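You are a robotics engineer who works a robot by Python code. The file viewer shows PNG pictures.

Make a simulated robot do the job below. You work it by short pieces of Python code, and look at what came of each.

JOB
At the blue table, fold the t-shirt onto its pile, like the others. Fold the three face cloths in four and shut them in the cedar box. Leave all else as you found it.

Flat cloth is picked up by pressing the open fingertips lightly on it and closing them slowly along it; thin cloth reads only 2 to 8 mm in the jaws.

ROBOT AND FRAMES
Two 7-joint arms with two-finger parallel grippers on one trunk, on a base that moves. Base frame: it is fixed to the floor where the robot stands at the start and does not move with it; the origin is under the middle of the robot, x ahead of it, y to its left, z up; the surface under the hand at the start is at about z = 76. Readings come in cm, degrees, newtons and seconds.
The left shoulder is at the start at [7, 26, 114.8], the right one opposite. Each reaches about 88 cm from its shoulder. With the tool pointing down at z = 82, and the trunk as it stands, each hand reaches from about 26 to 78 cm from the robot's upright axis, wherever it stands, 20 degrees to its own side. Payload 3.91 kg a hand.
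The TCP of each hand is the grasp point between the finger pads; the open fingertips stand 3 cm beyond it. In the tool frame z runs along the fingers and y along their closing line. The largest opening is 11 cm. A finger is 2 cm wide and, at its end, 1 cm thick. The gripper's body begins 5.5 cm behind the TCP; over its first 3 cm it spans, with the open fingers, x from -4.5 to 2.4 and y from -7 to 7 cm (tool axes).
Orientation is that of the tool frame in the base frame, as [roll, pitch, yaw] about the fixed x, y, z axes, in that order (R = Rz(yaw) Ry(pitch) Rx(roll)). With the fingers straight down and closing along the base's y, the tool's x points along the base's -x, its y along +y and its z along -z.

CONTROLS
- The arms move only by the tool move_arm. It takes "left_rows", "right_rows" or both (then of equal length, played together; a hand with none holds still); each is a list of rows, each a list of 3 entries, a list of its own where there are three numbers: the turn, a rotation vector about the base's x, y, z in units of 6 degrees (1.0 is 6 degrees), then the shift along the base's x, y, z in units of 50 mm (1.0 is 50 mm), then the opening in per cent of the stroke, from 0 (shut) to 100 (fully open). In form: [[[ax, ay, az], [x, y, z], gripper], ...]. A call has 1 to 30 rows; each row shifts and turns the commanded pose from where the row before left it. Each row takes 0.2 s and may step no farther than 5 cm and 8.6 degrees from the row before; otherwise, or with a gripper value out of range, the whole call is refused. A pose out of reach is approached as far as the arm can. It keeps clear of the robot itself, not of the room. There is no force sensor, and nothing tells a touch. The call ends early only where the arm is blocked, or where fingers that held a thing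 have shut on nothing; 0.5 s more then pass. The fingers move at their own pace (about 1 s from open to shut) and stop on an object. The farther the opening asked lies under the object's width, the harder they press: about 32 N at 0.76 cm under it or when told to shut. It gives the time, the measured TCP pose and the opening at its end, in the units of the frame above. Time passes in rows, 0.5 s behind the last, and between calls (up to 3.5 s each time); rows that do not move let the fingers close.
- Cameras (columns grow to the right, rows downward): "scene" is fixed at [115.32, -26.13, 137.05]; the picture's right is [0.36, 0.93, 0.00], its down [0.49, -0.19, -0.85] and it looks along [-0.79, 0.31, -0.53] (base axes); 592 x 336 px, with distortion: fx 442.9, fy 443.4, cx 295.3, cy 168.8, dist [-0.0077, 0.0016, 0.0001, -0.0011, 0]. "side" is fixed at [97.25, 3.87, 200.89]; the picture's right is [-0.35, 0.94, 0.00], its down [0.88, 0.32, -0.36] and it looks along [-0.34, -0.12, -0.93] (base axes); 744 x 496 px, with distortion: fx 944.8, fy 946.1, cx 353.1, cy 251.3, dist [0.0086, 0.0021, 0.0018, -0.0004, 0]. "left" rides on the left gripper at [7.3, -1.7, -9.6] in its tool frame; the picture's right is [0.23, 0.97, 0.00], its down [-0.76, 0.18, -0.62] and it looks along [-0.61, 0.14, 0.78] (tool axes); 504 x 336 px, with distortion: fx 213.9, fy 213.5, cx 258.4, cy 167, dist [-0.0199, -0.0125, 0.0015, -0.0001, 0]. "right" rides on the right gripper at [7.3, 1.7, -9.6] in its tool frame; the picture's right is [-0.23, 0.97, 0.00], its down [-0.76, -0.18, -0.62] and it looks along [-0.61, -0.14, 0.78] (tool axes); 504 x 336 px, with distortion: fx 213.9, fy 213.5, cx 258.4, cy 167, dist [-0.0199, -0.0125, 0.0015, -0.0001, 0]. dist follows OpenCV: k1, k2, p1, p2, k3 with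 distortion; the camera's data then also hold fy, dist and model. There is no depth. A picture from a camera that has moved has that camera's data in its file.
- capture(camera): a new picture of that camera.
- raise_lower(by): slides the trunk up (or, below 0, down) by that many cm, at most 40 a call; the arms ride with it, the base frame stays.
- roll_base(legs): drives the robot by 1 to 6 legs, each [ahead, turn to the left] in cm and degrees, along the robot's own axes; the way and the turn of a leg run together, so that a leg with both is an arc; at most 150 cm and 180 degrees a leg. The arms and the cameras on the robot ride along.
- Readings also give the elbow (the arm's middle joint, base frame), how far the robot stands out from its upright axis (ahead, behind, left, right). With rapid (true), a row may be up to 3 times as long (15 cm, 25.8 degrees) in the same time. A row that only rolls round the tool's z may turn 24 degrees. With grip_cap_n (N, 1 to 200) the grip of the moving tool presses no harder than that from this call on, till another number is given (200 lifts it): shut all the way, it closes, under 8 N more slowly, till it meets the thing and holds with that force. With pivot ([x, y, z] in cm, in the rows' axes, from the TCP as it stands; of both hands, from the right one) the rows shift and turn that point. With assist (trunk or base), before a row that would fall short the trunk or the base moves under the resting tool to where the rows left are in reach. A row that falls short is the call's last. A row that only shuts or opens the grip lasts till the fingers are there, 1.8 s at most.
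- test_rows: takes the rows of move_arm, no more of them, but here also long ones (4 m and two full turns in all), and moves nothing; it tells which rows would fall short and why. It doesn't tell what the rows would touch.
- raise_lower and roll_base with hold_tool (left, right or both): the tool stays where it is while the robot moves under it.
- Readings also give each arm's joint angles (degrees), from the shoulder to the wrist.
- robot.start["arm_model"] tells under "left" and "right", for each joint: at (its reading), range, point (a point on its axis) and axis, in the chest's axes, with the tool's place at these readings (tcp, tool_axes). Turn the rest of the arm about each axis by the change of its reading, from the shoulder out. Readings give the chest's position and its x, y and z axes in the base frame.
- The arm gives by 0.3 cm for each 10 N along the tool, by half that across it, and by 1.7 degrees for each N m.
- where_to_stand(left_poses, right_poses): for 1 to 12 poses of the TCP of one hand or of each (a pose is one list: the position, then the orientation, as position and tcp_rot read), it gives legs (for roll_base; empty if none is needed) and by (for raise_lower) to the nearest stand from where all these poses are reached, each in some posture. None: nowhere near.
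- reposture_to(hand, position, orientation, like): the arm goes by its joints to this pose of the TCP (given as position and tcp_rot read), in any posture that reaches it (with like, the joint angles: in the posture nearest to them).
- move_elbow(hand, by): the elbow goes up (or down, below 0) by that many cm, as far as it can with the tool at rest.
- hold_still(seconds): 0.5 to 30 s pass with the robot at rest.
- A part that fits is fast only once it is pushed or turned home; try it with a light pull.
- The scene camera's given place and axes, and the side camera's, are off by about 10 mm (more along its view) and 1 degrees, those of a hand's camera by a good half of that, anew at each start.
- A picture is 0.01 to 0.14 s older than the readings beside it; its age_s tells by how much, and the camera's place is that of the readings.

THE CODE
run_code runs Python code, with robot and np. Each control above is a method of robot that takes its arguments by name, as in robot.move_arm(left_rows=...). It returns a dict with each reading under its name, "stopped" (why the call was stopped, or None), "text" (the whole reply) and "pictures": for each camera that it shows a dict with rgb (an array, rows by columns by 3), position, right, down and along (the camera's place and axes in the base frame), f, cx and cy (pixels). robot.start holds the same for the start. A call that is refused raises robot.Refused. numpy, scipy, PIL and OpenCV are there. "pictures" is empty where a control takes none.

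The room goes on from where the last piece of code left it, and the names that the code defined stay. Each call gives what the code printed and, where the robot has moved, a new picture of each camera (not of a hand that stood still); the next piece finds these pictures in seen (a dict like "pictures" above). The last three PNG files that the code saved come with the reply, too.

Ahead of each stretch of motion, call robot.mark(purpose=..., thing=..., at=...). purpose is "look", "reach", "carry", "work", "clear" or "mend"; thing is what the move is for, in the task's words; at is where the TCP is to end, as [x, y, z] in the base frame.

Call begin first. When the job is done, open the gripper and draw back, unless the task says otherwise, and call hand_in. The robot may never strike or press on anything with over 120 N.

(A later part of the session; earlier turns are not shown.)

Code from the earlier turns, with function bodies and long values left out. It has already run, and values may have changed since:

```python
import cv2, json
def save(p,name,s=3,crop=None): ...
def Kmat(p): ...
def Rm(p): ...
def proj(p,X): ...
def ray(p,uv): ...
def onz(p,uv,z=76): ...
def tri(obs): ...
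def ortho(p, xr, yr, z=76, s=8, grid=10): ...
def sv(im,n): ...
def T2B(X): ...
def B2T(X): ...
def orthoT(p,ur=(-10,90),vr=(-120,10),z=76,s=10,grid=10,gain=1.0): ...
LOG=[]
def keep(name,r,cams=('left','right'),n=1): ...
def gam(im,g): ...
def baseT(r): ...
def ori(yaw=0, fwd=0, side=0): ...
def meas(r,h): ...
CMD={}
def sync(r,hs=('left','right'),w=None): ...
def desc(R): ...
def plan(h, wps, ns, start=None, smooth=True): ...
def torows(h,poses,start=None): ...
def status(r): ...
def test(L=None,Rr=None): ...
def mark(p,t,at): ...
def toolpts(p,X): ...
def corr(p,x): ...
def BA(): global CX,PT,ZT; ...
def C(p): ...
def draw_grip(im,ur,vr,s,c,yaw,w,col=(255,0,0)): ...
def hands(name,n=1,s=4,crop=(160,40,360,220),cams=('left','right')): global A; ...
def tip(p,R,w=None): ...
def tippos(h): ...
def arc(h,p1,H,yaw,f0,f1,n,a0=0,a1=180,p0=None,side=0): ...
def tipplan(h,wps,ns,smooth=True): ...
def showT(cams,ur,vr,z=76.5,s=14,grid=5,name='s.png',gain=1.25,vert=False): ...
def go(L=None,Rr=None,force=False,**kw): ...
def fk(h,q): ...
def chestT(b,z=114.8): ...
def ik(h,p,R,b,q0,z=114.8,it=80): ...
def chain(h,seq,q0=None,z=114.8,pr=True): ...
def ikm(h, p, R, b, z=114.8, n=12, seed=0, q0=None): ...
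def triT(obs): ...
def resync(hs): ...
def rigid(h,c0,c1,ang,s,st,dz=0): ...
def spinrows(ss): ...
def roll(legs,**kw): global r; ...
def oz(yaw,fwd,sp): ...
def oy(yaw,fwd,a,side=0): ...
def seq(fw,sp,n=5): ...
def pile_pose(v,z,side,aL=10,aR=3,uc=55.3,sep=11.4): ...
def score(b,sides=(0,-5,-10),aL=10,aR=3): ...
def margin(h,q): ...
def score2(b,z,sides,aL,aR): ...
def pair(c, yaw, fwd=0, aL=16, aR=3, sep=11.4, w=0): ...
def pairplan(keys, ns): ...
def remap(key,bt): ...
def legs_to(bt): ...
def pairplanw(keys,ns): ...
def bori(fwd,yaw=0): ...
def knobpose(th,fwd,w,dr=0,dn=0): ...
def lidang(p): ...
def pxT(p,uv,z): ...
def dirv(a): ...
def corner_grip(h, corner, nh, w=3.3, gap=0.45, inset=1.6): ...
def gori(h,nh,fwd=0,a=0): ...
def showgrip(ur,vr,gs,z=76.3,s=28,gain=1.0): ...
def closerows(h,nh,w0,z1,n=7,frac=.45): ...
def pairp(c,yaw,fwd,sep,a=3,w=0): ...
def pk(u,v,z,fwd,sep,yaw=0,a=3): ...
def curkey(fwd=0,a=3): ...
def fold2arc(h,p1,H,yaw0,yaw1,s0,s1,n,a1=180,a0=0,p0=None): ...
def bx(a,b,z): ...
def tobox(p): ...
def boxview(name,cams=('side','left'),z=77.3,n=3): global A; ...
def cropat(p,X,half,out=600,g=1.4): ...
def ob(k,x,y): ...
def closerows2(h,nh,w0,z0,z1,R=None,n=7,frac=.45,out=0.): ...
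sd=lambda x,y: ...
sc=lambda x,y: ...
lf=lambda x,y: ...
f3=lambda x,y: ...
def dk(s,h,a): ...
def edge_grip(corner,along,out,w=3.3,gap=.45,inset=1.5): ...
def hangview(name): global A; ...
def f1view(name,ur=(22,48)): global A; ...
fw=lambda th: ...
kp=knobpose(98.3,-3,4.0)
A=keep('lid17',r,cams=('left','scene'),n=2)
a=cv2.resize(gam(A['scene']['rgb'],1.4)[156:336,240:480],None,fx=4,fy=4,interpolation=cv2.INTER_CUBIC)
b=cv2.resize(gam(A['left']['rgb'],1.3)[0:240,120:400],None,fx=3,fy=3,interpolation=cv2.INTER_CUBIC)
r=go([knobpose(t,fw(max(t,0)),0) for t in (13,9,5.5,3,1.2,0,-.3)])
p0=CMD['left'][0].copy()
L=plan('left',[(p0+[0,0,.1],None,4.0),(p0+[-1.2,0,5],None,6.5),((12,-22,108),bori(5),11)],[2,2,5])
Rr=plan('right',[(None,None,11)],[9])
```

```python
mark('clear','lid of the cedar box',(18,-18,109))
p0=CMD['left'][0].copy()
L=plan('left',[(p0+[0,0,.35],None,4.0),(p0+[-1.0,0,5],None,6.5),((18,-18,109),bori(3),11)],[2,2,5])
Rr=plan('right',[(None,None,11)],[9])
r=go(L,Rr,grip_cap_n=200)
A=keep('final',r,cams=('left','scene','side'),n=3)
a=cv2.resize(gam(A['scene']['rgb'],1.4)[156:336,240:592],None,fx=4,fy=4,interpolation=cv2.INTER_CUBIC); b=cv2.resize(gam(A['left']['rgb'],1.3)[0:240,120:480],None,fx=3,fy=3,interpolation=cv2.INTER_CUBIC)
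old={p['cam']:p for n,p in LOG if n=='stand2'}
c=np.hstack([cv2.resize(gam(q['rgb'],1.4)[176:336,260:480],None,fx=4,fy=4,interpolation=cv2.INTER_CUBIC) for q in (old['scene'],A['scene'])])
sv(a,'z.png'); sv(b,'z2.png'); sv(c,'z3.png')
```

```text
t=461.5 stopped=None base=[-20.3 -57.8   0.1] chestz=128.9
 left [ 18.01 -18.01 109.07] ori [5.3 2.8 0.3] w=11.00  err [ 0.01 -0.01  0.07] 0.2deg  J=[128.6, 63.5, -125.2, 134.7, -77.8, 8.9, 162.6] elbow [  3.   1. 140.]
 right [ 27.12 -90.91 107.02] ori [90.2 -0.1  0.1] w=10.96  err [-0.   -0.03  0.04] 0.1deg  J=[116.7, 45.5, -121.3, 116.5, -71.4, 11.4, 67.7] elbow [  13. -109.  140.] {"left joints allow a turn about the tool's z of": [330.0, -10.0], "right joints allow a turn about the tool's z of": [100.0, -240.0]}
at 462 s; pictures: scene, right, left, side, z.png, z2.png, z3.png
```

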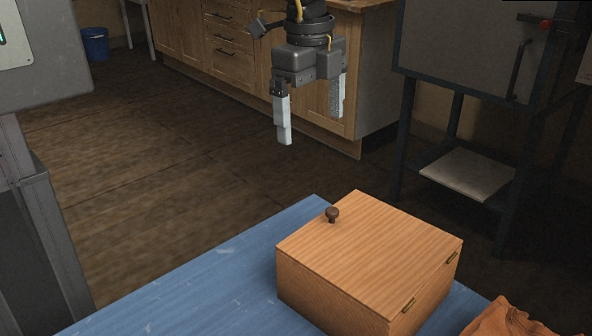

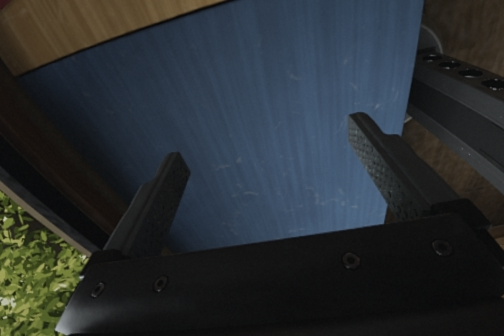

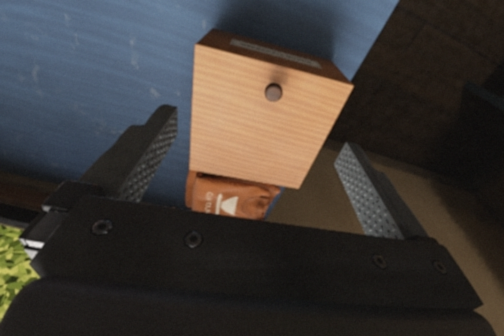

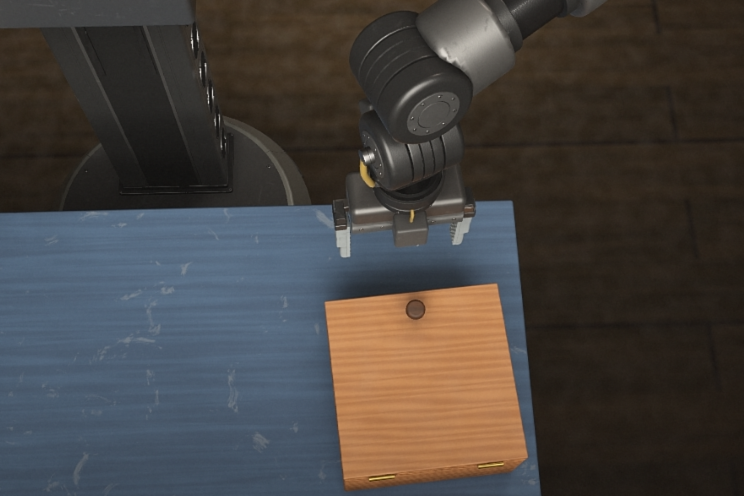

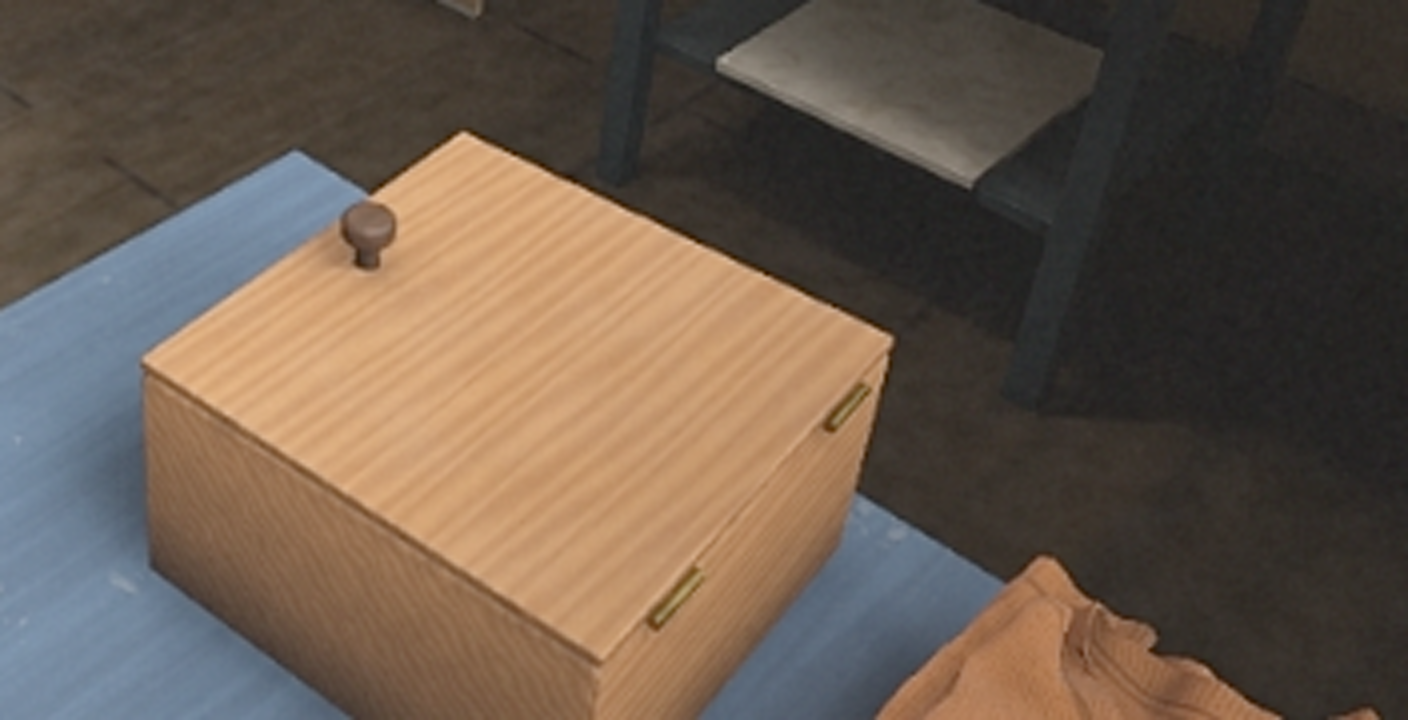

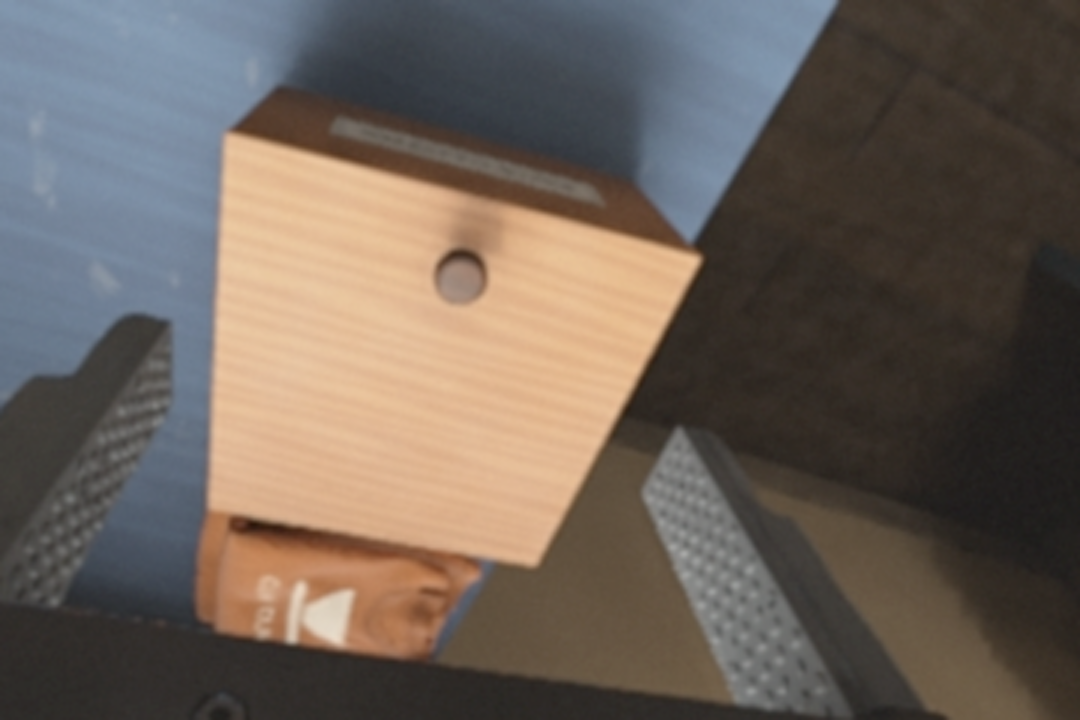

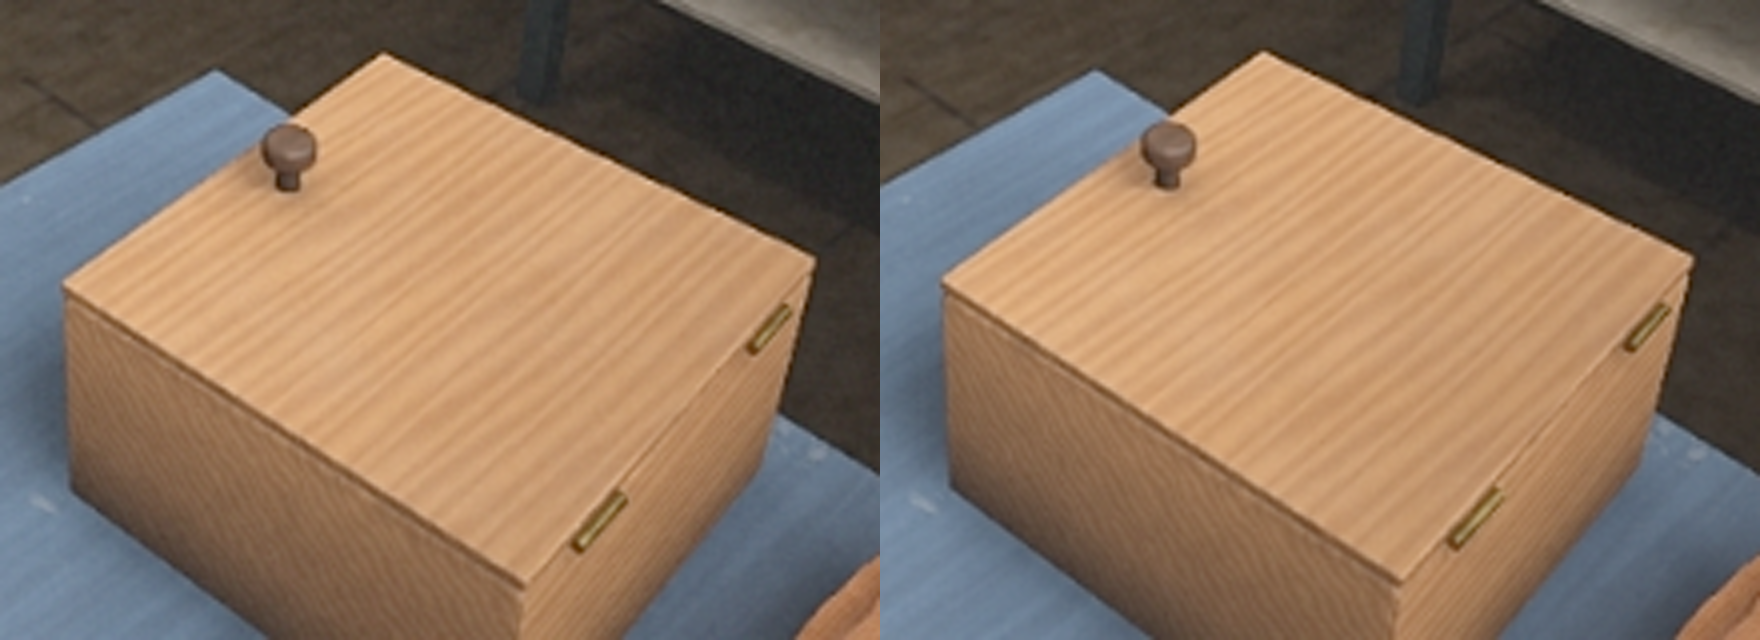

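Request:
hand_in()

```text
Handed in.
```

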